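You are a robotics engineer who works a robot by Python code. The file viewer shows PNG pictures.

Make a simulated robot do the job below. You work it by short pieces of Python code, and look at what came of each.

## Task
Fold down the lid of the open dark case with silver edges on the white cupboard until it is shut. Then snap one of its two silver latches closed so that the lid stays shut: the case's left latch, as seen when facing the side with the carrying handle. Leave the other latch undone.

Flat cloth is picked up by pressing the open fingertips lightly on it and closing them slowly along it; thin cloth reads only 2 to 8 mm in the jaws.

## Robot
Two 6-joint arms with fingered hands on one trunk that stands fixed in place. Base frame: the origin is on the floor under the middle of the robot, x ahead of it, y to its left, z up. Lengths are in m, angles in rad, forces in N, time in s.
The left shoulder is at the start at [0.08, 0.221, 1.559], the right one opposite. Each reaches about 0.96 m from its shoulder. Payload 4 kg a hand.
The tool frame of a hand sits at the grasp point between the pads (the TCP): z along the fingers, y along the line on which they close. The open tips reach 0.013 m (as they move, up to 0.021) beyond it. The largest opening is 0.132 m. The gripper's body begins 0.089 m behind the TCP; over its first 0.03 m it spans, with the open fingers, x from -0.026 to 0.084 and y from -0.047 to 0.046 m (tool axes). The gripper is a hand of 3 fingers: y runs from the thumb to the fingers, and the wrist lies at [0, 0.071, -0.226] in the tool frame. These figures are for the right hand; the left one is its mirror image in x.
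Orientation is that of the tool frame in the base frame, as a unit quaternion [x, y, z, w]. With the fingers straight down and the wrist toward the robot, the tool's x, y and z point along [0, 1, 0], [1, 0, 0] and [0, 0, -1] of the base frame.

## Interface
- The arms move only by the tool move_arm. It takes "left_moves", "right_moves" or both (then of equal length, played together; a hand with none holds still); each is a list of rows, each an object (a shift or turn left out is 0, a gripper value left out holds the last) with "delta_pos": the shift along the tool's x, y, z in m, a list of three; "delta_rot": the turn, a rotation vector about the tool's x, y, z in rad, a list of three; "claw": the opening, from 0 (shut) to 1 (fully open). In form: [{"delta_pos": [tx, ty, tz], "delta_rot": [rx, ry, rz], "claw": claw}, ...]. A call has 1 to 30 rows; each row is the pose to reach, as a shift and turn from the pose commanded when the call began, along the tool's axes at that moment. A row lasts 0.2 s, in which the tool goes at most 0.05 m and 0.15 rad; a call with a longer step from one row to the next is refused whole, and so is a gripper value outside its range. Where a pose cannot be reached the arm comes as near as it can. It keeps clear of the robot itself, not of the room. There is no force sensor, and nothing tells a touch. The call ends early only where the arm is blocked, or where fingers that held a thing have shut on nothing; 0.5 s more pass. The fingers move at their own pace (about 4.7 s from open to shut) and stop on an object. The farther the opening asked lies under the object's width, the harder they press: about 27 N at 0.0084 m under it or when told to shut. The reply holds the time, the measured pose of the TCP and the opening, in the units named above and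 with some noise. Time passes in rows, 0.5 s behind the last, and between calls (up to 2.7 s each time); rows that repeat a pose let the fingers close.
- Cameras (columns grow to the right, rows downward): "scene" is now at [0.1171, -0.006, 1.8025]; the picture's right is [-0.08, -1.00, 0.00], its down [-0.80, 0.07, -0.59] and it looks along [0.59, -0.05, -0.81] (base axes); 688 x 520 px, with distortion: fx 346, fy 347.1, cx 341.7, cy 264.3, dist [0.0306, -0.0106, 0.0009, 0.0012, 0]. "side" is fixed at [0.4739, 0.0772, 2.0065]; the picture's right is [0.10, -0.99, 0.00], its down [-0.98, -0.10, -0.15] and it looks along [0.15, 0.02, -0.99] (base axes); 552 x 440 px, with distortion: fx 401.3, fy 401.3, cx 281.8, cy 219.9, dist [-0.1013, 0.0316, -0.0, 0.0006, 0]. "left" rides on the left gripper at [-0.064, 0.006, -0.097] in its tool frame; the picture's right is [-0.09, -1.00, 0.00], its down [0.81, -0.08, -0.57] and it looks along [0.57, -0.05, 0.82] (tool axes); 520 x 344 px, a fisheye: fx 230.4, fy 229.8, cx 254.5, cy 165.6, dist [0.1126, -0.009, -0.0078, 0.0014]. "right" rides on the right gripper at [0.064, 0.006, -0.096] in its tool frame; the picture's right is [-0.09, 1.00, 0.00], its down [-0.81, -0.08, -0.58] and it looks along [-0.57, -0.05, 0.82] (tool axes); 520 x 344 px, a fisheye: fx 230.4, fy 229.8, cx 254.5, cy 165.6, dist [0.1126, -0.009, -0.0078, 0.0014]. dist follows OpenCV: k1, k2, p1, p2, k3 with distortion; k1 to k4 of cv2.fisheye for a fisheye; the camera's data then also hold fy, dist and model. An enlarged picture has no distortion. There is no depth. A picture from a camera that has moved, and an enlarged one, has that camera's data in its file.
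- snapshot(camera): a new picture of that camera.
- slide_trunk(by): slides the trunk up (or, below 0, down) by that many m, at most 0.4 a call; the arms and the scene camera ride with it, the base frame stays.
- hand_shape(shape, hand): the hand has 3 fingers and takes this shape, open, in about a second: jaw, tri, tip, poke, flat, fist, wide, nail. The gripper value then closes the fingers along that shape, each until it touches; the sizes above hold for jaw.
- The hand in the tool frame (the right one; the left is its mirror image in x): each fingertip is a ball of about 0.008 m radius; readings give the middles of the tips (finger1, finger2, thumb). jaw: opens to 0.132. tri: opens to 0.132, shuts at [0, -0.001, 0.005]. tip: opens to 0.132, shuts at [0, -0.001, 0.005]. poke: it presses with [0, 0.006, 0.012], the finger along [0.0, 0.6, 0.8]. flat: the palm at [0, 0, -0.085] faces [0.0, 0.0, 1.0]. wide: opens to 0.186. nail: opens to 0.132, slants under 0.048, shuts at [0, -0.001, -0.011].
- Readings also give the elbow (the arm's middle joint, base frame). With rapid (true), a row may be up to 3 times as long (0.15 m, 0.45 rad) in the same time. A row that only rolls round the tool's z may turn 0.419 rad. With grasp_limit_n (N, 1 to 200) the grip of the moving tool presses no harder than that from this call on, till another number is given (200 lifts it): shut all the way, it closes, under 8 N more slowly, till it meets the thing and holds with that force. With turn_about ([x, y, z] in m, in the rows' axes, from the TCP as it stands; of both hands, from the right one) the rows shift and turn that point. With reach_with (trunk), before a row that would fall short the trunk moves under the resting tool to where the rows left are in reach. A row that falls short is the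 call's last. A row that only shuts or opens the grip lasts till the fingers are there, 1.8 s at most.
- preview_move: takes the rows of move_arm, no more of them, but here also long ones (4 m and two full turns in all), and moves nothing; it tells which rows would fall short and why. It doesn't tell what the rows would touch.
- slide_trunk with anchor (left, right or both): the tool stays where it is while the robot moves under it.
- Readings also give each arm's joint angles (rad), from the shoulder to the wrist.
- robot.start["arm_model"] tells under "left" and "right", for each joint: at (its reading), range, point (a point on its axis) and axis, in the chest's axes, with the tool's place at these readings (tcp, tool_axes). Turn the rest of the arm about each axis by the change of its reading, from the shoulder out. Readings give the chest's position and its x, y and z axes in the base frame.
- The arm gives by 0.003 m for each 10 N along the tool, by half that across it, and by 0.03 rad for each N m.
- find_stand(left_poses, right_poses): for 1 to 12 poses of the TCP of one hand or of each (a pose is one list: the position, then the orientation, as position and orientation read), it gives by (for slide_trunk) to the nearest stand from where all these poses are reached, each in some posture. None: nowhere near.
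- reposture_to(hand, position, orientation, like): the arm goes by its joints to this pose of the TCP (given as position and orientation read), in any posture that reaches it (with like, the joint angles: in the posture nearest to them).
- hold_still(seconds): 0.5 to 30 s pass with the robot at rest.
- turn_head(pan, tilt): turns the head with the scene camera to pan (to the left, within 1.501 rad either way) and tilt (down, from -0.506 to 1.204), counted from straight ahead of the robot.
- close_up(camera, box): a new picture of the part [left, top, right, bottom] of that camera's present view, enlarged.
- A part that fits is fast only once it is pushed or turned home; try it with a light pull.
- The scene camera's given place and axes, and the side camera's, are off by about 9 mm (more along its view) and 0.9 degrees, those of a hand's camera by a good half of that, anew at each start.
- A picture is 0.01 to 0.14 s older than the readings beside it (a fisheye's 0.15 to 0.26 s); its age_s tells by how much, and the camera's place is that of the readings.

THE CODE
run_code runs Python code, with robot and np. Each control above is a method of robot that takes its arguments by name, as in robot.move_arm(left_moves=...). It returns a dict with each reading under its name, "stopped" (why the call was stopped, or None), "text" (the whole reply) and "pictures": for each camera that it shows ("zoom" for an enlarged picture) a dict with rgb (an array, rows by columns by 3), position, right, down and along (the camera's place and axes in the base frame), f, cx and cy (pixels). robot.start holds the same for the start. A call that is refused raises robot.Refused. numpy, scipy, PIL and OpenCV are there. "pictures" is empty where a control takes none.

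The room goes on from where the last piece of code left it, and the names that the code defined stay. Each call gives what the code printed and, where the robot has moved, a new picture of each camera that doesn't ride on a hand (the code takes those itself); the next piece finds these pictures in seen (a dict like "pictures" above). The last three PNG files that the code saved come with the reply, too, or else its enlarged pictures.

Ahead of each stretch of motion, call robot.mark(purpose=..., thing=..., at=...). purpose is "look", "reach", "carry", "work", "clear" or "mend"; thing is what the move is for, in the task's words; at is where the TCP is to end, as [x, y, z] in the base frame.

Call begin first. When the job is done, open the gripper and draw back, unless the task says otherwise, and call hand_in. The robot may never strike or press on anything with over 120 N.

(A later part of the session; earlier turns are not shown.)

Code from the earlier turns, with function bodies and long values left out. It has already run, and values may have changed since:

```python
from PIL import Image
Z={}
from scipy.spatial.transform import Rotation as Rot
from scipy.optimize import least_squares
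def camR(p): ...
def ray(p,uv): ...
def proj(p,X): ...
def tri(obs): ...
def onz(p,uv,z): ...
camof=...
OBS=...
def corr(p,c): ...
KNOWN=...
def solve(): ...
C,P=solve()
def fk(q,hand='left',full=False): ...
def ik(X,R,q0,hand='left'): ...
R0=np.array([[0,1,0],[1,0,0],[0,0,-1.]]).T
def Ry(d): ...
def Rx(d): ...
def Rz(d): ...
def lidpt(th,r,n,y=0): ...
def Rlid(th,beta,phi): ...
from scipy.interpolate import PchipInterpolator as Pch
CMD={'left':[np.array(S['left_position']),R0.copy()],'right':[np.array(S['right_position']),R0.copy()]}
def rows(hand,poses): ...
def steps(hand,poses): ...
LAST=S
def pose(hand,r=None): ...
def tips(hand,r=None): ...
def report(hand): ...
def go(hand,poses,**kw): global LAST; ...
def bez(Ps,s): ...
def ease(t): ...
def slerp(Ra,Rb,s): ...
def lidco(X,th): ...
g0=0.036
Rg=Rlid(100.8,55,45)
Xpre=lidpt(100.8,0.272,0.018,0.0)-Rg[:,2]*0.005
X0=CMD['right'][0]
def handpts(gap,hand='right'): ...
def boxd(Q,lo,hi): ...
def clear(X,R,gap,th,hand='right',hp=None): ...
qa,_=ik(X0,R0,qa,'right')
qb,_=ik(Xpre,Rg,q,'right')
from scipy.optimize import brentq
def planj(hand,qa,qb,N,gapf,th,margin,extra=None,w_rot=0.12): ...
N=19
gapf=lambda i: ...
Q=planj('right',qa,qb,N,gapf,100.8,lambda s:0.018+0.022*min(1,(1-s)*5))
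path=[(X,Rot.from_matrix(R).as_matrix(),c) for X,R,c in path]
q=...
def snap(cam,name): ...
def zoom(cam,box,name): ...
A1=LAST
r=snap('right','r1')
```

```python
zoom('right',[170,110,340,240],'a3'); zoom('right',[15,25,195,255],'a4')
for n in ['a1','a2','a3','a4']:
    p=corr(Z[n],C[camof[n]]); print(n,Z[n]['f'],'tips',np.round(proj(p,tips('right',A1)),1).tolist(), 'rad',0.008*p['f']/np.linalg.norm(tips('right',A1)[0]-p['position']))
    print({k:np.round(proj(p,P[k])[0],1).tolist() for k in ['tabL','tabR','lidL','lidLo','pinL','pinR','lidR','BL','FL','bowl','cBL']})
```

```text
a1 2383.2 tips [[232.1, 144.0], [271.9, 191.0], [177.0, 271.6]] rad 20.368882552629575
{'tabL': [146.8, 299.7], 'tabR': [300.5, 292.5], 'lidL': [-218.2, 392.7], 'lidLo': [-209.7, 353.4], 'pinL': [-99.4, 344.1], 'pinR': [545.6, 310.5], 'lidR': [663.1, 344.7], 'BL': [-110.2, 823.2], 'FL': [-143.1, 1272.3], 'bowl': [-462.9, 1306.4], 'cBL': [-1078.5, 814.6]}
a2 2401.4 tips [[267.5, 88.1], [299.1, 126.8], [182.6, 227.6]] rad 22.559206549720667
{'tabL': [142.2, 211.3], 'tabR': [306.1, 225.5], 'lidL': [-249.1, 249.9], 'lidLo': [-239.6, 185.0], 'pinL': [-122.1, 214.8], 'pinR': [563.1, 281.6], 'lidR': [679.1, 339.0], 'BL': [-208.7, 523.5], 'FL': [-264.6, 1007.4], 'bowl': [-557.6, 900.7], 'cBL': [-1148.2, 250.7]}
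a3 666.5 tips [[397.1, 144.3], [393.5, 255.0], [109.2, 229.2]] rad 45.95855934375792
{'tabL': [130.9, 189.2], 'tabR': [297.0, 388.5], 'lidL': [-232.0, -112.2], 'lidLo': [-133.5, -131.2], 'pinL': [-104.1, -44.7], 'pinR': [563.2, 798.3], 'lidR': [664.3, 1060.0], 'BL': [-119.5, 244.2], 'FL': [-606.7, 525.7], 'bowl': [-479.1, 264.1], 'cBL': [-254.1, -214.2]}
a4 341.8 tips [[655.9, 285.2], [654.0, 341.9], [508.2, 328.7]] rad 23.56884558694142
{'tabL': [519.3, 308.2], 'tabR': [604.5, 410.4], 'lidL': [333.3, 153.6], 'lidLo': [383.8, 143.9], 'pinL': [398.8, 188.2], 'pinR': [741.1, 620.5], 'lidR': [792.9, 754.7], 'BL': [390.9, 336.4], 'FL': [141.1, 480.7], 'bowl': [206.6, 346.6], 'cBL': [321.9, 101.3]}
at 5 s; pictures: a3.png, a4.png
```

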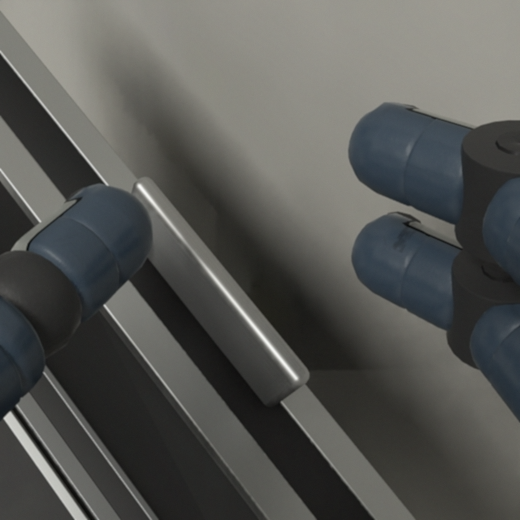

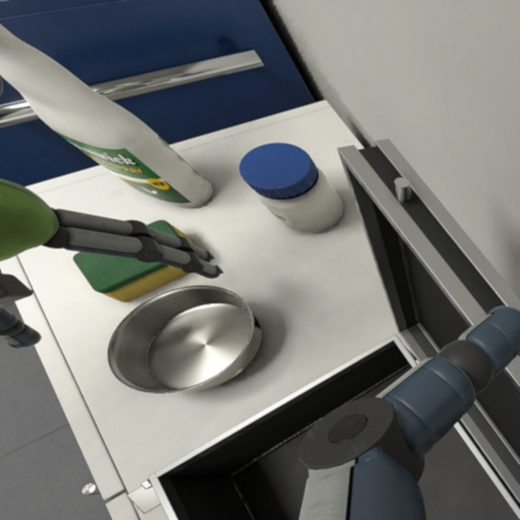

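```python
T=tips('right',A1)
OBS['f1']=[('a1',(234,159)),('a2',(268,103)),('a3',(394,148))]
OBS['f2']=[('a1',(273,203)),('a2',(298,140)),('a3',(392,254))]
OBS['th']=[('a1',(180,280)),('a2',(182,239)),('a3',(108,229))]
for k,t in zip(['f1','f2','th'],T): KNOWN[k]=(t,0.0012)
KNOWN.pop('camR');KNOWN.pop('camL')
OBS['tabL']+=[('a3',(138,183)),('a1',(147,300)),('a2',(142,212))]
OBS['tabR']+=[('a3',(298,383))]
OBS['lidL']+=[('a4',(338,148))]; OBS['lidLo']+=[('a4',(387,139))]; OBS['pinL']+=[('a4',(402,182))]
OBS['BL']+=[('a4',(395,334))]; OBS['FL']+=[('a4',(148,477))]; OBS['bowl']+=[('a4',(208,344))]; OBS['cBL']+=[('a4',(325,100))]
C,P=solve()
Xr,Rr=pose('right',A1)
for n,uv,x in [('th_d',(353,377),.0),('th_m',(222,451),.012),('f_d',(682,274),.021),('f_m',(797,362),.024)]:
    o,d=ray(corr(Z['r1'],C['right']),np.array(uv)/2-.25); o=Rr.T@(o-Xr); d=Rr.T@d
    print(n,o+d*(x-o[0])/d[0])
def ctri(obs): return tri([(corr(Z[a],C[camof[a]]),b) for a,b in obs])
for n,o in [('f_d',[('a1',(266,107)),('a2',(315,71)),('r1',(341,137))]),('th_m',[('a1',(196,311)),('a2',(200,349)),('r1',(111,225))]),('f_m',[('a2',(393,86)),('r1',(398,181))])]:
    X,e=ctri(o); print(n,Rr.T@(X-Xr),e)
```

```text
cost 24.920031891842775
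scene [ 0.0052  0.0042 -0.017  -0.0038  0.0187 -0.001 ]
side [ 0.0054 -0.0047 -0.0047 -0.0026  0.0027  0.0016]
right [ 0.0009 -0.0033 -0.0027 -0.0004 -0.0052  0.009 ]
left [-0.0038  0.0024  0.0003 -0.0019 -0.001  -0.0004]
FL [0.5394 0.1986 0.9572] [0.0013 0.0013 0.0016] [[1.4, -0.6], [-1.5, -0.1], [-1.6, 0.1]]
FR [ 0.5402 -0.1406  0.9576] [0.0011 0.0009 0.0014] [[2.2, 0.7], [-0.2, -0.2], [0.1, -0.5]]
BL [0.759  0.1993 0.9575] [0.0014 0.0013 0.0016] [[0.2, -0.3], [-0.1, 0.5], [-0.8, -0.1]]
BR [ 0.7596 -0.1398  0.9575] [0.0011 0.0009 0.0016] [[-0.4, -0.0], [0.3, -0.0]]
lidL [0.8015 0.1994 1.1758] [0.0011 0.0011 0.0012] [[-0.3, -0.2], [0.3, -0.0], [-0.7, 0.0]]
lidR [ 0.8021 -0.1395  1.1762] [0.0011 0.0008 0.0013] [[0.1, 0.5], [-0.1, -0.3]]
lidLo [0.8283 0.1996 1.1713] [0.0011 0.0011 0.0012] [[0.1, -0.0], [-0.1, 0.1], [0.3, -0.5]]
lidRo [ 0.8292 -0.1403  1.1714] [0.0011 0.0008 0.0013] [[0.3, -0.0], [-0.3, -0.0]]
pinL [0.8161 0.154  1.184 ] [0.0011 0.001  0.0012] [[-0.2, -0.5], [0.1, 0.3], [0.4, -0.0]]
pinR [ 0.8162 -0.0945  1.1843] [0.0011 0.0008 0.0013] [[0.1, 0.3], [-0.1, -0.2]]
tabL [0.8228 0.0591 1.1939] [0.001  0.0008 0.0012] [[-0.1, 0.4], [0.3, 0.8], [0.9, -5.9], [-0.0, -0.1], [0.3, 0.2]]
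tabR [0.8216 0.0003 1.1948] [0.0014 0.0007 0.0016] [[-0.8, -0.2], [0.1, 4.2], [3.2, -0.6]]
hRl [ 0.7611 -0.0602  0.9591] [0.0012 0.0009 0.0019] [[-0.0, -0.1], [0.1, 0.1]]
hRr [ 0.7608 -0.1003  0.9591] [0.0012 0.0009 0.0019] [[0.2, -0.0], [-0.2, 0.1]]
hLr [0.7609 0.1188 0.959 ] [0.0013 0.0011 0.0019] [[-0.1, 0.1], [0.0, -0.2]]
cFR [ 0.4612 -0.1994  0.8623] [0.0014 0.001  0.0017] [[-0.2, 0.2], [0.1, -0.1], [0.2, 0.5]]
cFRs [ 0.4614 -0.182   0.8622] [0.0014 0.001  0.0017] [[0.2, 0.1], [-0.1, -0.3], [-0.4, 0.0]]
cBR [ 0.877  -0.1983  0.8622] [0.0019 0.0013 0.0018] [[-0.1, 0.2], [0.4, 0.4]]
cBL [0.8761 0.6951 0.8622] [0.0026 0.0032 0.0018] [[-0.0, 0.2], [-0.0, -0.2], [-0.2, 0.3]]
cFL [0.4599 0.6944 0.8623] [0.0022 0.0031 0.0018] [[-0.2, -0.8], [0.3, 0.6], [0.0, 0.2]]
bowl [0.5803 0.3546 0.8688] [0.0018 0.002  0.0028] [[0.8, 1.1], [-0.5, -0.3], [-0.2, 0.1], [0.6, 0.6]]
thumbR [ 0.5238 -0.2198  0.9365] [0.0013 0.0011 0.0023] [[-0.4, -0.2], [0.4, 0.3]]
plLo [0.5134 0.2006 0.9433] [0.0015 0.0013 0.0023] [[0.3, -0.1], [-0.4, 0.1]]
plLi [0.5134 0.1805 0.9364] [0.0015 0.0013 0.0023] [[-0.2, 0.1], [0.3, -0.0]]
plRi [ 0.5143 -0.1232  0.9356] [0.0012 0.0009 0.0014] [[0.4, -1.0], [-0.1, 0.7], [0.3, -0.3]]
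plRo [ 0.5143 -0.1425  0.9428] [0.0012 0.0009 0.0014] [[0.0, -0.1], [-0.4, -0.1], [-0.1, 0.5]]
camR [ 0.6075 -0.1474  1.0609] [0.0012 0.001  0.002 ] [[0.8, -0.0], [-0.8, 0.2]]
camL [0.5759 0.3249 1.0584] [0.0017 0.0019 0.003 ] [[-0.3, 0.1], [0.2, -0.0]]
hookL [0.5352 0.194  0.9551] [0.0014 0.0013 0.0023] [[-0.2, 0.0], [0.2, -0.0]]
f1 [0.8471 0.0212 1.2394] [0.0009 0.0007 0.0011] [[0.7, -1.3], [-0.8, -0.6], [-1.2, 1.0]]
f2 [0.8439 0.0082 1.2203] [0.0008 0.0007 0.0009] [[0.2, -0.4], [-0.2, -1.0], [-1.2, 1.1]]
th [0.8047 0.0445 1.2176] [0.0008 0.0007 0.0011] [[-0.8, 1.1], [1.0, -0.6], [-0.1, -0.1]]
th_d [ 0.     -0.0372 -0.0145]
th_m [ 0.012  -0.0504 -0.0481]
f_d [ 0.021   0.0387 -0.0155]
f_m [ 0.024   0.046  -0.0491]
f_d [ 0.0192  0.0405 -0.0119] [0.0003, 0.0003, 0.0005]
th_m [ 0.0102 -0.0524 -0.0464] [0.0002, 0.0003, 0.0002]
f_m [ 0.0187  0.0505 -0.0432] [0.0002, 0.0002]
at 5 s; pictures: none, as the robot has not moved
```

```python
H=np.array([0.7605,0.0295,0.959])
for k in ['lidL','lidR','lidLo','lidRo','tabL','tabR','pinL']: print(k,lidco(P[k],100.8))
for nm,o in [('tab base R',[('a3',(269,404)),('z17',(428,290)),('z18',(520,291))]),('tab top back R',[('a3',(309,375)),('z17',(447,200)),('z18',(510,176))])]:
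    X,e=ctri(o); print(nm,lidco(X,100.8),e)
def handpts(gap,hand='right'):
    h=gap/2+0.008; out=[]; I=lambda a:np.interp(gap,[0,0.037,0.132],a)
    chain=np.array([[h,0.0045],[I([0.028,0.040,0.068]),I([-0.009,-0.013,-0.017])],[I([0.047,0.051,0.055]),I([-0.04,-0.045,-0.05])],[0.033,-0.095]])
    for x,sg in ((0.012,1),(-0.012,1),(0,-1)):
        for k,(a,b) in enumerate(zip(chain,chain[1:])):
            for s in np.linspace(0,1,6):
                y,z=a+(b-a)*s; out.append([x,sg*y,z,[0.008+0.0015*s,0.0095+0.002*s,0.012][k]])
    out+=[[0,0,-0.125,0.046],[0.064,0.006,-0.096,0.014],[0.074,0.006,-0.112,0.02],[0.05,0.006,-0.12,0.012],[0,0.03,-0.175,0.04],[0,0.071,-0.226,0.06],[-0.045,0.01,-0.14,0.02]]
    out=np.array(out)
    if hand=='left': out[:,0]*=-1
    return out
def cageclear(X,R,gap,th):
    hp=handpts(gap); W=X+hp[:,:3]@R.T; L=lidco(W,th); r=hp[:,3]
    lid=boxd(L,[0,0,-.17],[.221,.0275,.17])-r; tab=boxd(L,[.219,.016,-.03],[.243,.0215,.03])-r
    base=np.minimum(boxd(W,[.5395,-.141,.86],[.76,.199,.9575]),boxd(W,[.522,-.035,.89],[.54,.095,.94]))-r
    return dict(f_lid=lid[:36].min(),f_tab=tab[:36].min(),t_lid=lid[36:54].min(),t_tab=tab[36:54].min(),body=lid[54:].min(),base=base.min(),wall=(0.88-W[:,0]-r).min())
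phiF=Pch([-10,0,20,40,60,80,90,100.8],[-26,-22,-12,-1,12,26,35,45]); betaF=Pch([-10,40,100.8],[45,48,55])
g1=0.022
def cage(th,dn=0.,gap=g1):
    R=Rlid(th,float(betaF(th)),float(phiF(th))); h=gap/2+0.008
    dnn=h*np.cos(np.radians(phiF(th)))
    return lidpt(th,0.2355,0.0188-dnn+dn,0.012*float(phiF(th))/45)+R[:,1]*h-R[:,2]*0.0045,R
q=np.array(LAST['right_joint angles'])
for th in [100.8,95,90,80,70,60,50,40,30,20,10,0]:
    X,R=cage(th); q,e=ik(X,R,q,'right'); hp=handpts(g1)
    print(th,X,np.round(q,2),{k:round(v*1000,1) for k,v in cageclear(X,R,g1,th).items()},np.round(lidco(X+hp[[0,18],:3]@R.T,th)*1000).tolist())
```

```text
lidL [[ 0.2206 -0.0003  0.1699]]
lidR [[ 0.2212  0.0001 -0.169 ]]
lidLo [[0.2213 0.0268 0.1701]]
lidRo [[ 0.2215  0.0277 -0.1698]]
tabL [[0.2424 0.0172 0.0296]]
tabR [[ 0.2431  0.0159 -0.0292]]
pinL [[0.2315 0.0124 0.1245]]
Traceback (most recent call last):
  File "code18", line 5, in <module>
    X,e=ctri(o); print(nm,lidco(X,100.8),e)
        ~~~~^^^
  File "code17", line 17, in ctri
    def ctri(obs): return tri([(corr(Z[a],C[camof[a]]),b) for a,b in obs])
                                            ~~~~~^^^
KeyError: 'z17'
at 5 s; pictures: none, as the robot has not moved
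```

```python
camof['z17']='side'; camof['z18']='scene'
for nm,o in [('tab base R',[('a3',(269,404)),('z17',(428,290)),('z18',(520,291))]),('tab top back R',[('a3',(309,375)),('z17',(447,200)),('z18',(510,176))])]:
    X,e=ctri(o); print(nm,lidco(X,100.8),e)
def handpts(gap,hand='right'):
    h=gap/2+0.008; out=[]; I=lambda a:np.interp(gap,[0,0.037,0.132],a)
    chain=np.array([[h,0.0045],[I([0.028,0.040,0.068]),I([-0.009,-0.013,-0.017])],[I([0.047,0.051,0.055]),I([-0.04,-0.045,-0.05])],[0.033,-0.095]])
    for x,sg in ((0.012,1),(-0.012,1),(0,-1)):
        for k,(a,b) in enumerate(zip(chain,chain[1:])):
            for s in np.linspace(0,1,6):
                y,z=a+(b-a)*s; out.append([x,sg*y,z,[0.008+0.0015*s,0.0095+0.002*s,0.012][k]])
    out+=[[0,0,-0.125,0.046],[0.064,0.006,-0.096,0.014],[0.074,0.006,-0.112,0.02],[0.05,0.006,-0.12,0.012],[0,0.03,-0.175,0.04],[0,0.071,-0.226,0.06],[-0.045,0.01,-0.14,0.02]]
    out=np.array(out)
    if hand=='left': out[:,0]*=-1
    return out
def cageclear(X,R,gap,th):
    hp=handpts(gap); W=X+hp[:,:3]@R.T; L=lidco(W,th); r=hp[:,3]
    lid=boxd(L,[0,0,-.17],[.221,.0275,.17])-r; tab=boxd(L,[.219,.016,-.03],[.243,.0215,.03])-r
    base=np.minimum(boxd(W,[.5395,-.141,.86],[.76,.199,.9575]),boxd(W,[.522,-.035,.89],[.54,.095,.94]))-r
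    return dict(f_lid=lid[:36].min(),f_tab=tab[:36].min(),t_lid=lid[36:54].min(),t_tab=tab[36:54].min(),body=lid[54:].min(),base=base.min(),wall=(0.88-W[:,0]-r).min())
phiF=Pch([-10,0,20,40,60,80,90,100.8],[-26,-22,-12,-1,12,26,35,45]); betaF=Pch([-10,40,100.8],[45,48,55])
g1=0.022
def cage(th,dn=0.,gap=g1):
    R=Rlid(th,float(betaF(th)),float(phiF(th))); h=gap/2+0.008
    dnn=h*np.cos(np.radians(phiF(th)))
    return lidpt(th,0.2355,0.0188-dnn+dn,0.012*float(phiF(th))/45)+R[:,1]*h-R[:,2]*0.0045,R
q=np.array(LAST['right_joint angles'])
for th in [100.8,95,90,80,70,60,50,40,30,20,10,0]:
    X,R=cage(th); q,e=ik(X,R,q,'right'); hp=handpts(g1)
    print(th,X,np.round(q,2),{k:round(float(v)*1000,1) for k,v in cageclear(X,R,g1,th).items()},np.round(lidco(X+hp[[0,18],:3]@R.T,th)*1000).tolist())
```

```text
tab base R [[ 0.2215  0.0164 -0.0292]] [0.0005, 0.0004, 0.0003]
tab top back R [[ 0.2422  0.019  -0.0292]] [0.0001, 0.0002, 0.0]
100.8 [0.8218 0.0279 1.1968] [-0.12  0.9   0.    0.72  0.95 -1.53  0.26] {'f_lid': 12.6, 'f_tab': 2.5, 't_lid': 6.2, 't_tab': 2.6, 'body': 58.3, 'base': 228.1, 'wall': 26.9} [[261.0, 32.0, -3.0], [241.0, 32.0, -17.0]]
95 [0.7977 0.0274 1.2013] [-0.11  0.82  0.    0.88  0.95 -1.62  0.24] {'f_lid': 11.9, 'f_tab': 3.9, 't_lid': 6.4, 't_tab': 3.8, 'body': 56.3, 'base': 228.9, 'wall': 50.6} [[259.0, 33.0, -2.0], [240.0, 33.0, -16.0]]
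90 [0.7767 0.0271 1.2032] [-0.11  0.76  0.    1.    0.94 -1.68  0.21] {'f_lid': 11.1, 'f_tab': 4.9, 't_lid': 6.5, 't_tab': 4.8, 'body': 54.8, 'base': 229.0, 'wall': 71.5} [[258.0, 34.0, -1.0], [239.0, 34.0, -15.0]]
80 [0.7349 0.0267 1.2013] [-0.11  0.65  0.    1.18  0.92 -1.79  0.14] {'f_lid': 9.4, 'f_tab': 6.4, 't_lid': 6.5, 't_tab': 6.3, 'body': 52.6, 'base': 224.8, 'wall': 110.5} [[255.0, 36.0, 1.0], [236.0, 36.0, -14.0]]
70 [0.694  0.0264 1.1924] [-0.11  0.54  0.    1.36  0.87 -1.85  0.05] {'f_lid': 7.9, 'f_tab': 7.3, 't_lid': 6.5, 't_tab': 7.2, 'body': 52.3, 'base': 212.4, 'wall': 150.2} [[252.0, 37.0, 3.0], [234.0, 37.0, -12.0]]
60 [0.6555 0.0263 1.1765] [-0.13  0.43  0.    1.51  0.8  -1.86 -0.04] {'f_lid': 6.4, 'f_tab': 7.9, 't_lid': 6.5, 't_tab': 7.8, 'body': 53.1, 'base': 193.3, 'wall': 188.6} [[250.0, 37.0, 5.0], [231.0, 37.0, -11.0]]
50 [0.6206 0.0262 1.1544] [-0.15  0.32  0.    1.62  0.71 -1.85 -0.15] {'f_lid': 4.8, 'f_tab': 8.2, 't_lid': 6.5, 't_tab': 8.1, 'body': 54.5, 'base': 168.3, 'wall': 224.3} [[247.0, 38.0, 7.0], [229.0, 38.0, -9.0]]
40 [0.5901 0.0261 1.1266] [-0.18  0.21  0.    1.71  0.61 -1.79 -0.26] {'f_lid': 3.5, 'f_tab': 8.3, 't_lid': 6.5, 't_tab': 8.2, 'body': 54.9, 'base': 138.0, 'wall': 256.4} [[244.0, 38.0, 8.0], [226.0, 38.0, -8.0]]
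30 [0.5649 0.0261 1.0943] [-0.21  0.1   0.    1.76  0.51 -1.68 -0.36] {'f_lid': 2.5, 'f_tab': 8.2, 't_lid': 6.5, 't_tab': 8.1, 'body': 54.5, 'base': 103.4, 'wall': 284.1} [[241.0, 38.0, 10.0], [224.0, 38.0, -7.0]]
20 [0.5457 0.026  1.0582] [-0.26  0.01  0.    1.76  0.41 -1.51 -0.44] {'f_lid': 1.9, 'f_tab': 7.9, 't_lid': 6.5, 't_tab': 7.8, 'body': 54.6, 'base': 67.3, 'wall': 306.6} [[239.0, 37.0, 11.0], [221.0, 37.0, -6.0]]
10 [0.533  0.0259 1.0196] [-0.3  -0.06  0.    1.72  0.32 -1.32 -0.49] {'f_lid': 1.4, 'f_tab': 7.4, 't_lid': 6.5, 't_tab': 7.3, 'body': 55.1, 'base': 34.1, 'wall': 320.8} [[236.0, 37.0, 12.0], [219.0, 37.0, -5.0]]
0 [0.5271 0.0257 0.9795] [-0.35 -0.1   0.    1.63  0.23 -1.09 -0.5 ] {'f_lid': 0.9, 'f_tab': 6.9, 't_lid': 6.5, 't_tab': 6.8, 'body': 55.9, 'base': 6.4, 'wall': 328.5} [[234.0, 36.0, 13.0], [217.0, 36.0, -4.0]]
at 5 s; pictures: none, as the robot has not moved
```

```python
Xa,Ra=CMD['right']; Xb,Rb=cage(100.8); off=np.array([0,-0.0005,-0.001]); Xb=Xb+off
N=6; path=[(Xa+(Xb-Xa)*ease(i/N),slerp(Ra,Rb,ease(i/N)),(g0 if i<4 else g1)/0.132) for i in range(1,N+1)]
for p in path: print({k:round(float(v)*1000,1) for k,v in cageclear(p[0]-off,p[1],p[2]*.132,100.8).items()})
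robot.mark(purpose='reach',thing='lid of the case',at=Xb.tolist())
go('right',path); print(lidco(tips('right'),100.8))
zoom('right',[170,110,340,240],'b1'); zoom('side',[295,95,355,143],'b2'); zoom('scene',[270,160,340,212],'b3');
```

```text
{'f_lid': 41.7, 'f_tab': 22.0, 't_lid': 30.2, 't_tab': 16.8, 'body': 80.6, 'base': 252.7, 'wall': 22.6}
{'f_lid': 36.6, 'f_tab': 17.6, 't_lid': 24.9, 't_tab': 13.2, 'body': 76.0, 'base': 247.4, 'wall': 23.0}
{'f_lid': 30.0, 'f_tab': 12.6, 't_lid': 18.0, 't_tab': 9.8, 'body': 70.1, 'base': 240.5, 'wall': 23.4}
{'f_lid': 19.7, 'f_tab': 3.2, 't_lid': 13.6, 't_tab': 3.6, 'body': 64.3, 'base': 235.5, 'wall': 26.4}
{'f_lid': 14.6, 'f_tab': 2.5, 't_lid': 8.3, 't_tab': 2.9, 'body': 60.0, 'base': 230.2, 'wall': 26.7}
{'f_lid': 12.6, 'f_tab': 2.5, 't_lid': 6.2, 't_tab': 2.6, 'body': 58.3, 'base': 228.1, 'wall': 26.9}
t 7.0 stopped None chest [0.0065, 0.0011, 1.559]
right pos [0.8204 0.0271 1.1959] err [-0.0014 -0.0003  0.0001] roterr [0.0026 0.0013 0.0025] gap 0.0204 
 tips [[0.0119, 0.0141, 0.0029], [-0.0124, 0.0148, 0.0035], [0.0003, -0.0131, 0.0013]] q [-0.113, 0.876, 0.0, 0.773, 0.953, -1.546, 0.281]
[[0.8349 0.0274 1.2077]
 [0.8321 0.0135 1.1879]
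 [0.8111 0.0356 1.192 ]]
[[ 0.2582  0.0265 -0.0021]
 [ 0.2383  0.0274 -0.016 ]
 [ 0.2384  0.0061  0.0061]]
at 7 s; pictures: scene, side, b1.png, b2.png, b3.png
```

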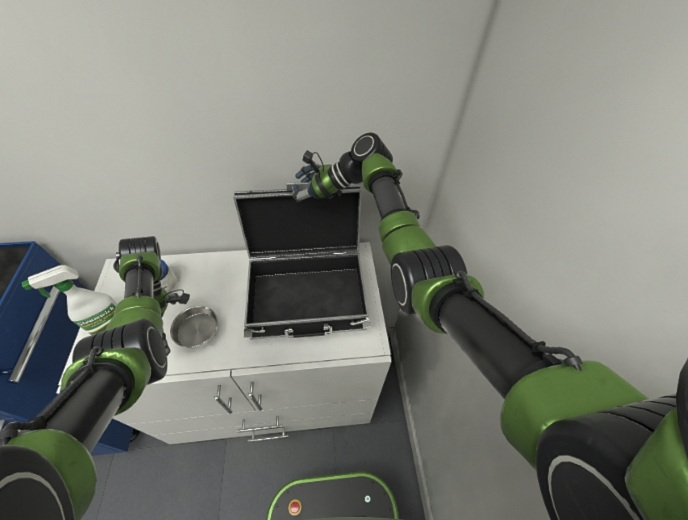

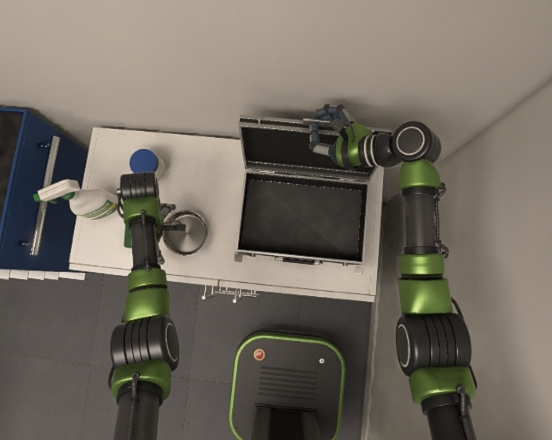

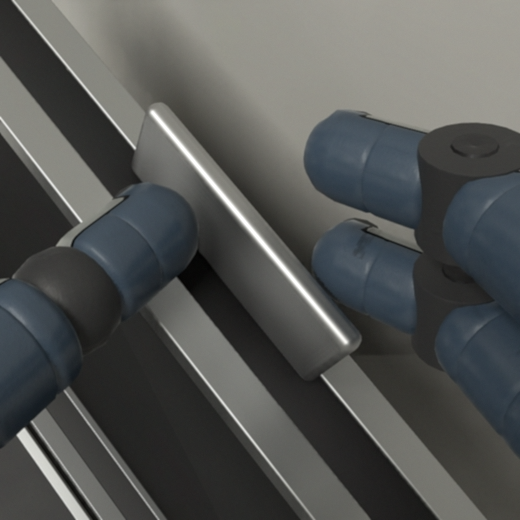

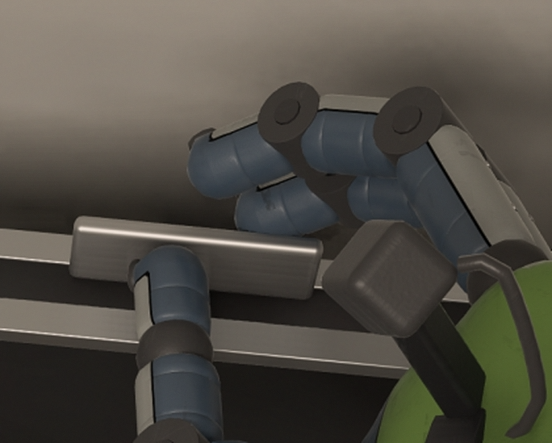

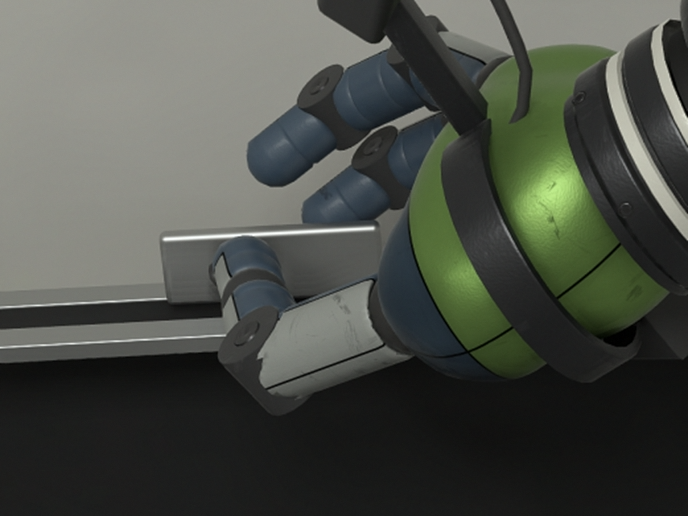

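```python
Xr,Rr=pose('right')
for n,o in [('f1',[('b1',(350,157)),('b2',(222,165)),('b3',(277,157))]),('f2',[('b1',(352,262)),('b2',(267,211)),('b3',(331,216))]),('th',[('b1',(153,227)),('b2',(172,282)),('b3',(245,266))]),
 ('tabL',[('b1',(153,107)),('b2',(77,222)),('b3',(161,235))]),('tabRbase',[('b1',(309,379)),('b2',(311,300))])]:
    X,e=ctri(o); print(n,'tool',Rr.T@(X-Xr),'lid',lidco(X,100.8),e)
print(LAST['text'])
```

```text
f1 tool [0.0114 0.0161 0.0036] lid [[ 0.2583  0.0284 -0.0031]] [0.0021, 0.0016, 0.0005]
f2 tool [-0.0125  0.0167  0.0056] lid [[ 0.2382  0.0302 -0.0159]] [0.0014, 0.0013, 0.0001]
th tool [ 0.0043 -0.0153 -0.0025] lid [[0.2423 0.0018 0.0074]] [0.002, 0.0022, 0.0015]
tabL tool [ 0.0172 -0.0171  0.0211] lid [[0.2426 0.0172 0.0297]] [0.0003, 0.0003, 0.0003]
tabRbase tool [-0.0352  0.0078 -0.003 ] lid [[ 0.2194  0.0178 -0.0288]] [0.0008, 0.0008]
clock: 7.0
left_position: [0.5695, 0.3997, 0.9414]
left_orientation: [0.707, 0.707, 0.0, 0.0]
left_finger_gap: 0.1321
left_shape: jaw
left_fingertips: [[-0.0118, 0.0736, 0.0051], [0.0124, 0.0745, 0.005], [0.0004, -0.0753, 0.0039]]
left_joint angles: [0.311, 0.656, 0.0, 0.682, -0.216, -2.004, -0.333]
left_elbow: [0.3276, 0.3009, 1.2869]
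right_position: [0.8204, 0.0271, 1.1959]
right_orientation: [0.752, 0.447, 0.473, -0.106]
right_finger_gap: 0.0204
right_shape: jaw
right_fingertips: [[0.0119, 0.0141, 0.0029], [-0.0124, 0.0148, 0.0035], [0.0003, -0.0131, 0.0013]]
right_joint angles: [-0.113, 0.876, 0.0, 0.773, 0.953, -1.546, 0.281]
right_elbow: [0.3883, -0.1849, 1.3478]
right joints allow a turn about the tool's z of: [2.269, -3.491]
trunk travel left (down, up): [-0.811, 0.029]
chest position: [0.0065, 0.0011, 1.559]
chest axes: [[1.0, 0.0, -0.0038], [0.0, 1.0, -0.0008], [0.0038, 0.0008, 1.0]]
head pan, tilt: [-0.084, 0.937]
at 7 s; pictures: none, as the robot has not moved
```

```python
r=zoom('right',[170,110,340,240],'b4'); print(r['text']); zoom('side',[295,95,355,143],'b5'); zoom('scene',[270,160,340,212],'b6');
r=robot.preview_move(right_moves=[{}]); print(r['text'])
```

```text
2.89 times; it has an f, cx and cy of its own
every row is in reach
right fingertips at the last pose, as now bent (base frame): [[0.835, 0.028, 1.208], [0.832, 0.013, 1.189], [0.811, 0.035, 1.192]]
at 7 s; pictures: scene, side, b4.png, b5.png, b6.png
```

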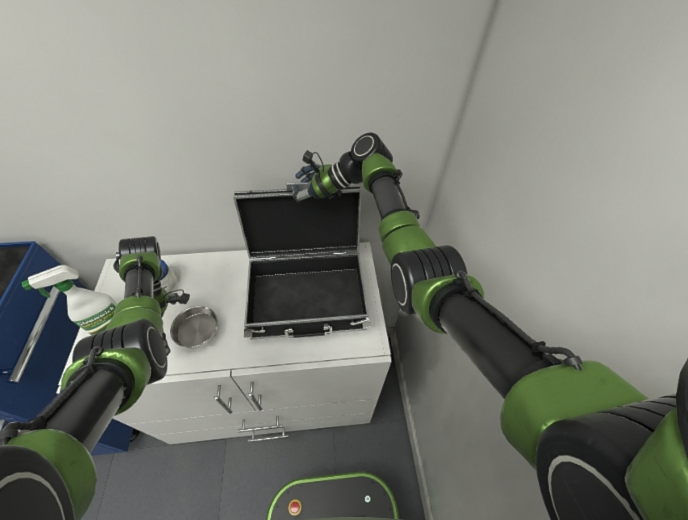

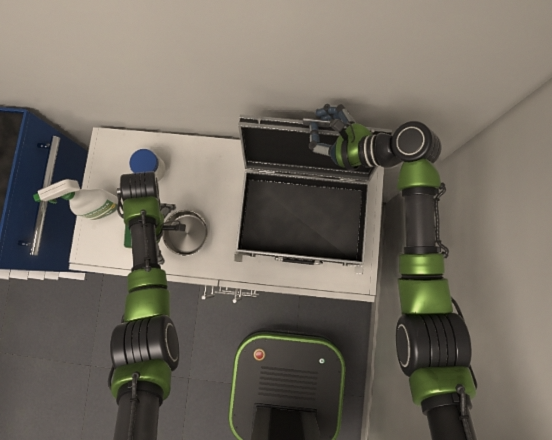

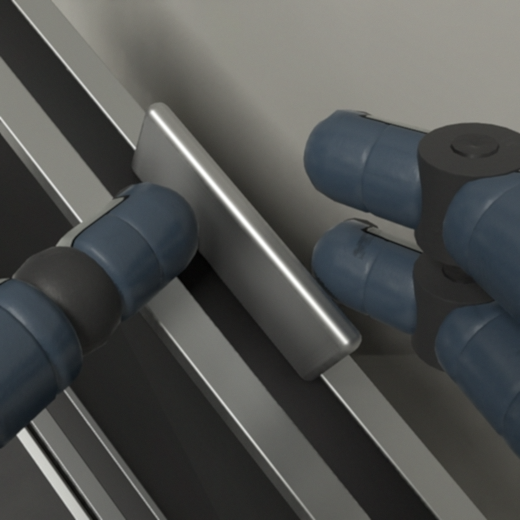

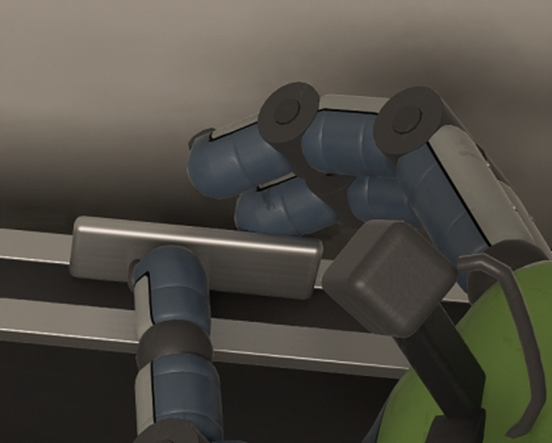

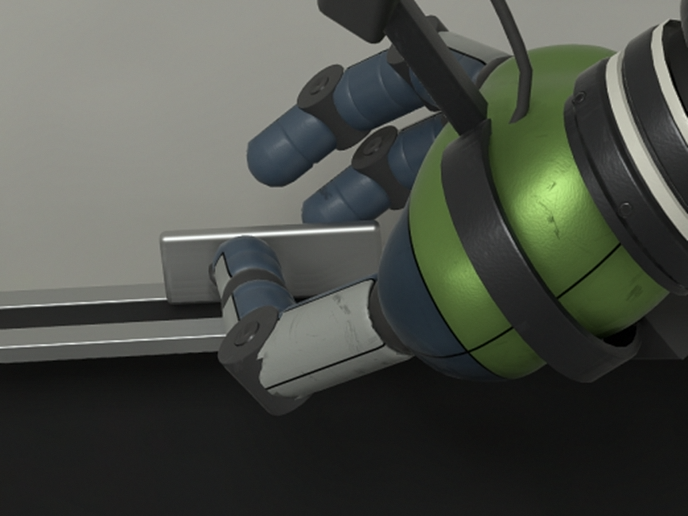

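```python
def cage2(th,dn=0.):
    X,R=cage(th,dn); t=np.radians(th)
    return X+off-0.002*np.array([-np.cos(t),0,np.sin(t)])*min(1,(100.8-th)/2),R
N=7; path=[cage2(100.8-(100.8-89)*ease(i/N)) for i in range(1,N+1)]
print(steps('right',path))
robot.mark(purpose='work',thing='lid of the case',at=path[-1][0].tolist())
go('right',path); print(lidco(tips('right'),89))
zoom('right',[170,110,340,240],'c1'); zoom('side',[226,238,266,270],'c2'); zoom('side',[295,110,355,158],'c3');
```

```text
(np.float64(0.01050558736390234), 0.03900193729819376)
t 8.9 stopped None chest [0.0064, 0.0011, 1.559]
right pos [0.772  0.0256 1.2011] err [-0.0006 -0.001   0.0008] roterr [0.0022 0.0043 0.0009] gap 0.0219 
 tips [[0.0119, 0.0188, 0.0048], [-0.0122, 0.018, 0.005], [0.0, -0.0199, 0.0046]] q [-0.103, 0.73, 0.0, 1.049, 0.948, -1.703, 0.215]
[[0.7901 0.0274 1.2148]
 [0.7898 0.0136 1.1951]
 [0.7582 0.0376 1.192 ]]
[[ 0.2552  0.034  -0.0021]
 [ 0.2355  0.0334 -0.0159]
 [ 0.233   0.0018  0.0081]]
at 9 s; pictures: scene, side, c1.png, c2.png, c3.png
```

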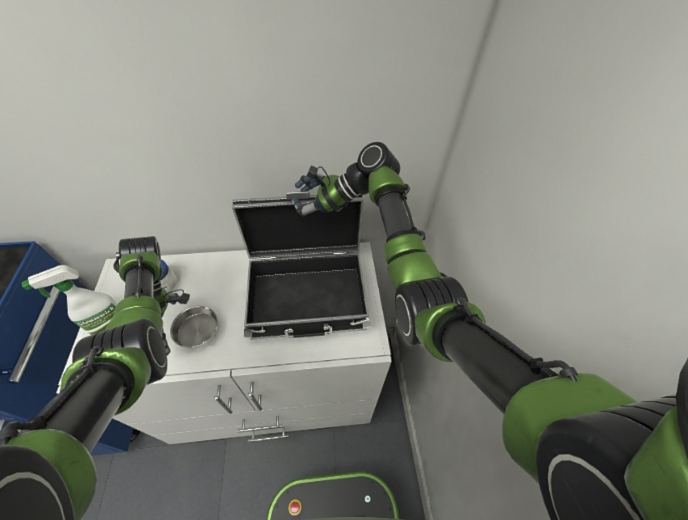

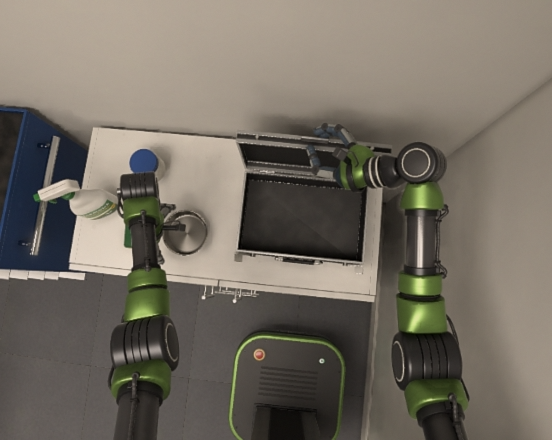

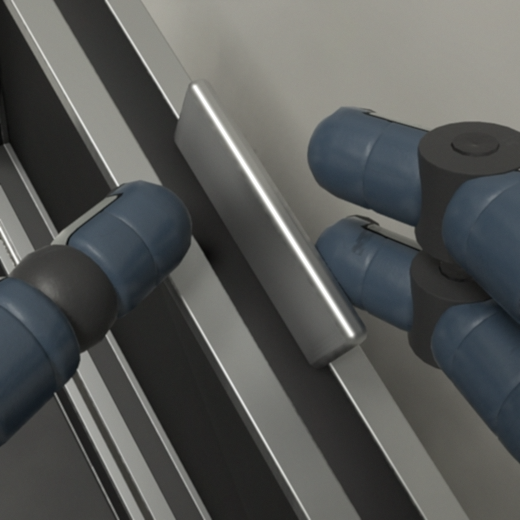

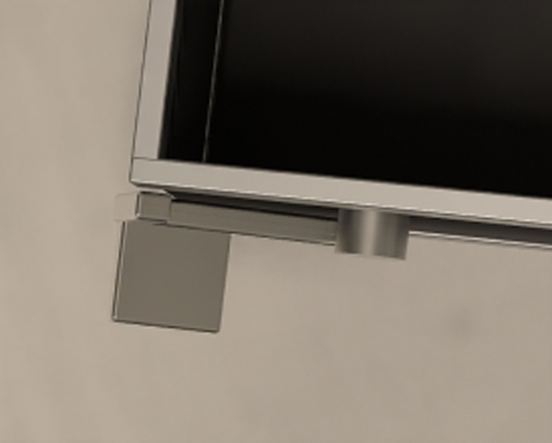

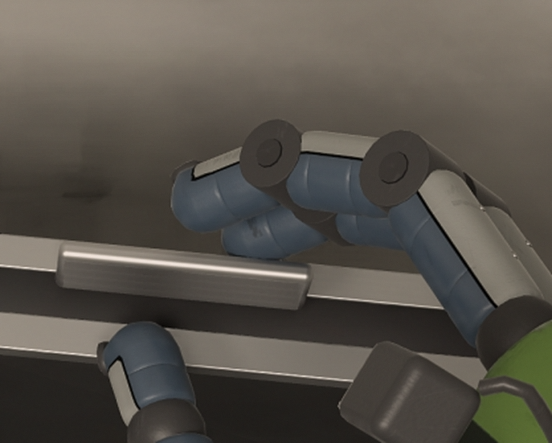

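```python
N=28; path=[cage2(89-(89+0.7)*ease(i/N)) for i in range(1,N+1)]
print(steps('right',path))
t=robot.preview_move(right_moves=rows('right',path))['text']; print(t)
if 'every row is in reach' in t:
    robot.mark(purpose='work',thing='lid of the case',at=path[-1][0].tolist())
    go('right',path); print(lidco(tips('right'),0)); D1=LAST
    snap('right','d1'); zoom('scene',[225,240,385,360],'d2'); zoom('side',[226,238,266,270],'d3');
```

```text
(np.float64(0.019630426640146633), 0.06319274539810993)
every row is in reach
right fingertips at the last pose, as now bent (base frame): [[0.527, 0.042, 0.992], [0.544, 0.024, 0.991], [0.525, 0.022, 0.956]]
t 15.1 stopped None chest [0.0044, 0.0013, 1.5591]
right pos [0.5287 0.0248 0.977 ] err [-0.0002 -0.0004  0.0013] roterr [-0.002   0.0003 -0.0028] gap 0.0235 
 tips [[0.0119, 0.0188, 0.0048], [-0.0123, 0.0194, 0.0056], [0.0, -0.0199, 0.0046]] q [-0.353, -0.11, 0.0, 1.635, 0.22, -1.079, -0.499]
[[0.5282 0.0414 0.9925]
 [0.5461 0.0251 0.993 ]
 [0.5266 0.0224 0.9568]]
[[ 0.2323  0.0335  0.0119]
 [ 0.2144  0.034  -0.0044]
 [ 0.2339 -0.0022 -0.0071]]
at 15 s; pictures: scene, side, d1.png, d2.png, d3.png
```

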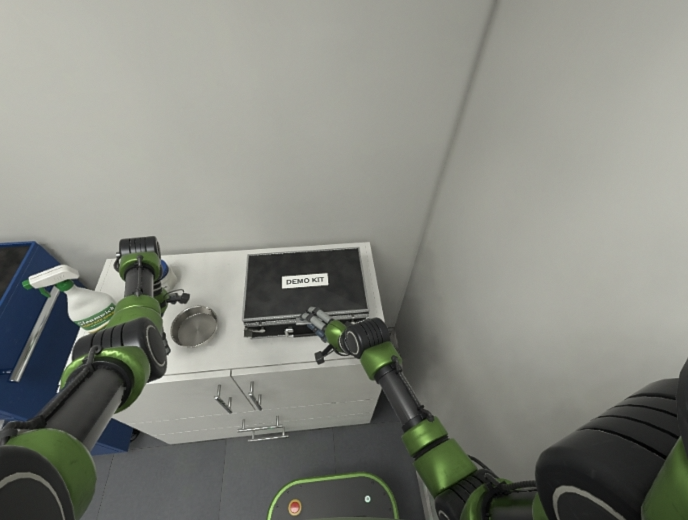

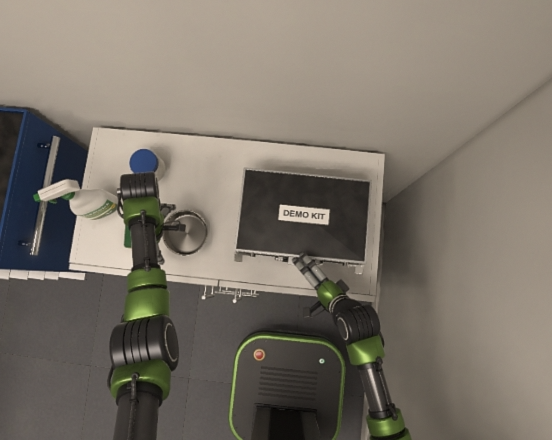

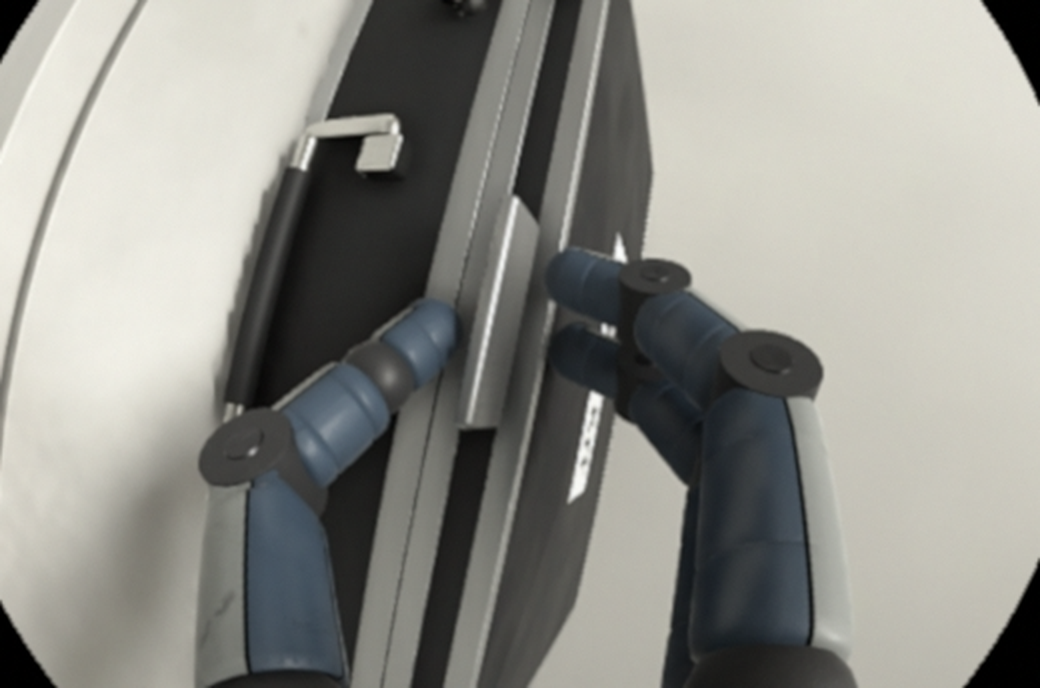

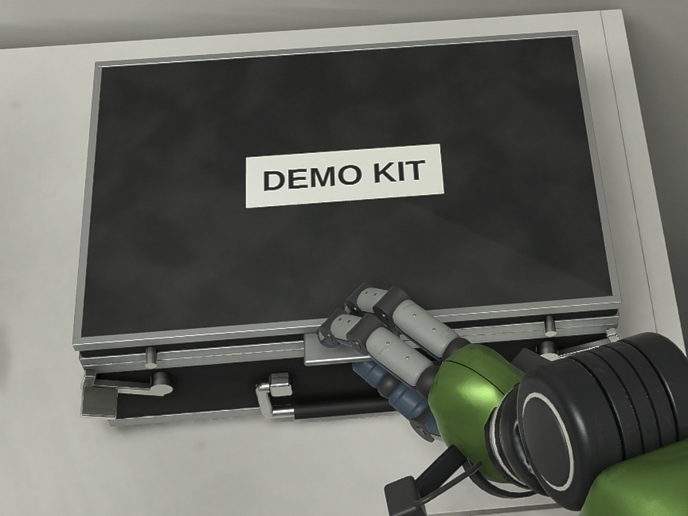

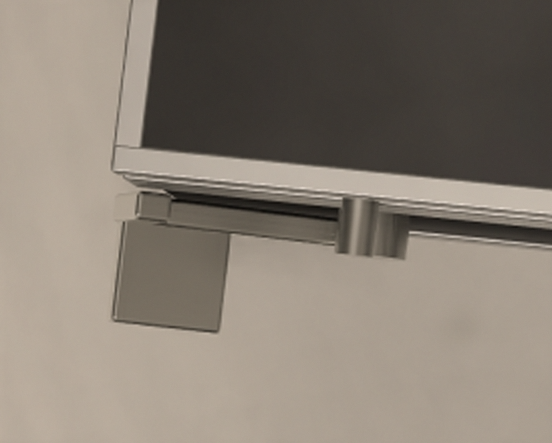

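```python
zoom('scene',[238,312,278,342],'d4')
def onx(n,uv,x):
    o,d=ray(corr(Z[n],C[camof[n]]),uv); return o+d*(x-o[0])/d[0]
print('pivot top front', ctri([('z4',(413,301)),('z6',(370,257))]))
print('pivot face centre', onx('z4',(413,319),0.5305), onx('z4',(371,320),0.5305), onx('z4',(454,317),0.5305))
print('plate', P['plLo'],P['plLi'], ctri([('z4',(125,311)),('z6',(122,222))]), ctri([('z4',(253,319)),('z6',(230,234))]))
print('plate lower front', onx('z4',(121,423),0.5134), onx('z4',(247,430),0.5134))
print('arm', [onx('z4',u,0.5325) for u in [(253,317),(372,321),(253,331),(421,343)]])
print('hook',P['hookL'], 'pin closed',lidpt(0,0.2315,0.0124,0.1245))
```

```text
pivot top front (array([0.5305, 0.1524, 0.9417]), [0.0003, 0.0003])
pivot face centre [0.5305 0.1532 0.9348] [0.5305 0.1602 0.9357] [0.5305 0.1462 0.9343]
plate [0.5134 0.2006 0.9433] [0.5134 0.1805 0.9364] (array([0.5322, 0.2009, 0.9431]), [0.0001, 0.0001]) (array([0.5324, 0.1806, 0.9358]), [0.0001, 0.0001])
plate lower front [0.5134 0.201  0.9389] [0.5134 0.1811 0.9322]
arm [array([0.5325, 0.1804, 0.9363]), array([0.5325, 0.1609, 0.9311]), array([0.5325, 0.1814, 0.9309]), array([0.5325, 0.1542, 0.9209])]
hook [0.5352 0.194  0.9551] pin closed [0.529  0.154  0.9714]
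at 15 s; pictures: d4.png
```

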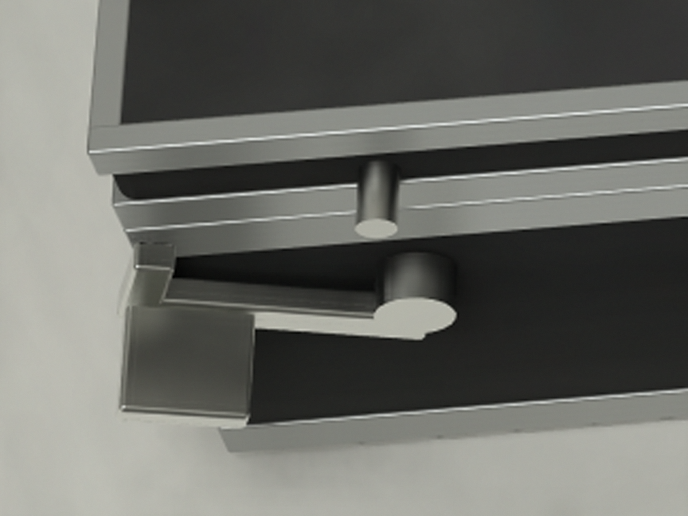

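```python
PV=np.array([0.5215,0.1532,0.9348])
def latchpt(psi,a,b,dx=0):
    t=np.radians(psi); return PV+np.array([dx,a*np.cos(t)-b*np.sin(t),a*np.sin(t)+b*np.cos(t)])
RL=Rz(-35)@Ry(-62)@R0
pre=latchpt(19.5,0.038,-0.030,-0.028)
robot.mark(purpose='reach',thing='left latch',at=(pre-RL@np.array([0,0.001,0.0056])).tolist())
LAST=robot.hand_shape(shape='poke',hand='left'); report('left'); report('right')
snap('left','e1'); zoom('side',[130,170,230,270],'e2');
```

```text
t 16.7 stopped None chest [0.0043, 0.0013, 1.5591]
left pos [0.5675 0.3999 0.9409] err [-0.0022  0.0004 -0.0009] roterr [0. 0. 0.] gap 0.0 
 tips [[-0.0121, 0.0147, -0.02], [0.0122, 0.014, -0.02], [0.0004, 0.025, -0.0129]] q [0.309, 0.663, 0.0, 0.668, -0.216, -1.998, -0.332]
[[0.5822 0.3878 0.9609]
 [0.5815 0.4121 0.9609]
 [0.5925 0.4003 0.9538]]
t 16.7 stopped None chest [0.0043, 0.0013, 1.5591]
right pos [0.5287 0.0248 0.9772] err [-0.0002 -0.0004  0.0015] roterr [-0.002   0.0003 -0.0028] gap 0.0235 
 tips [[0.0119, 0.0188, 0.0048], [-0.0123, 0.0194, 0.0056], [0.0, -0.0199, 0.0046]] q [-0.353, -0.11, 0.0, 1.635, 0.22, -1.08, -0.499]
[[0.5282 0.0414 0.9927]
 [0.5461 0.0251 0.9932]
 [0.5266 0.0224 0.957 ]]
at 17 s; pictures: scene, side, e1.png, e2.png
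```

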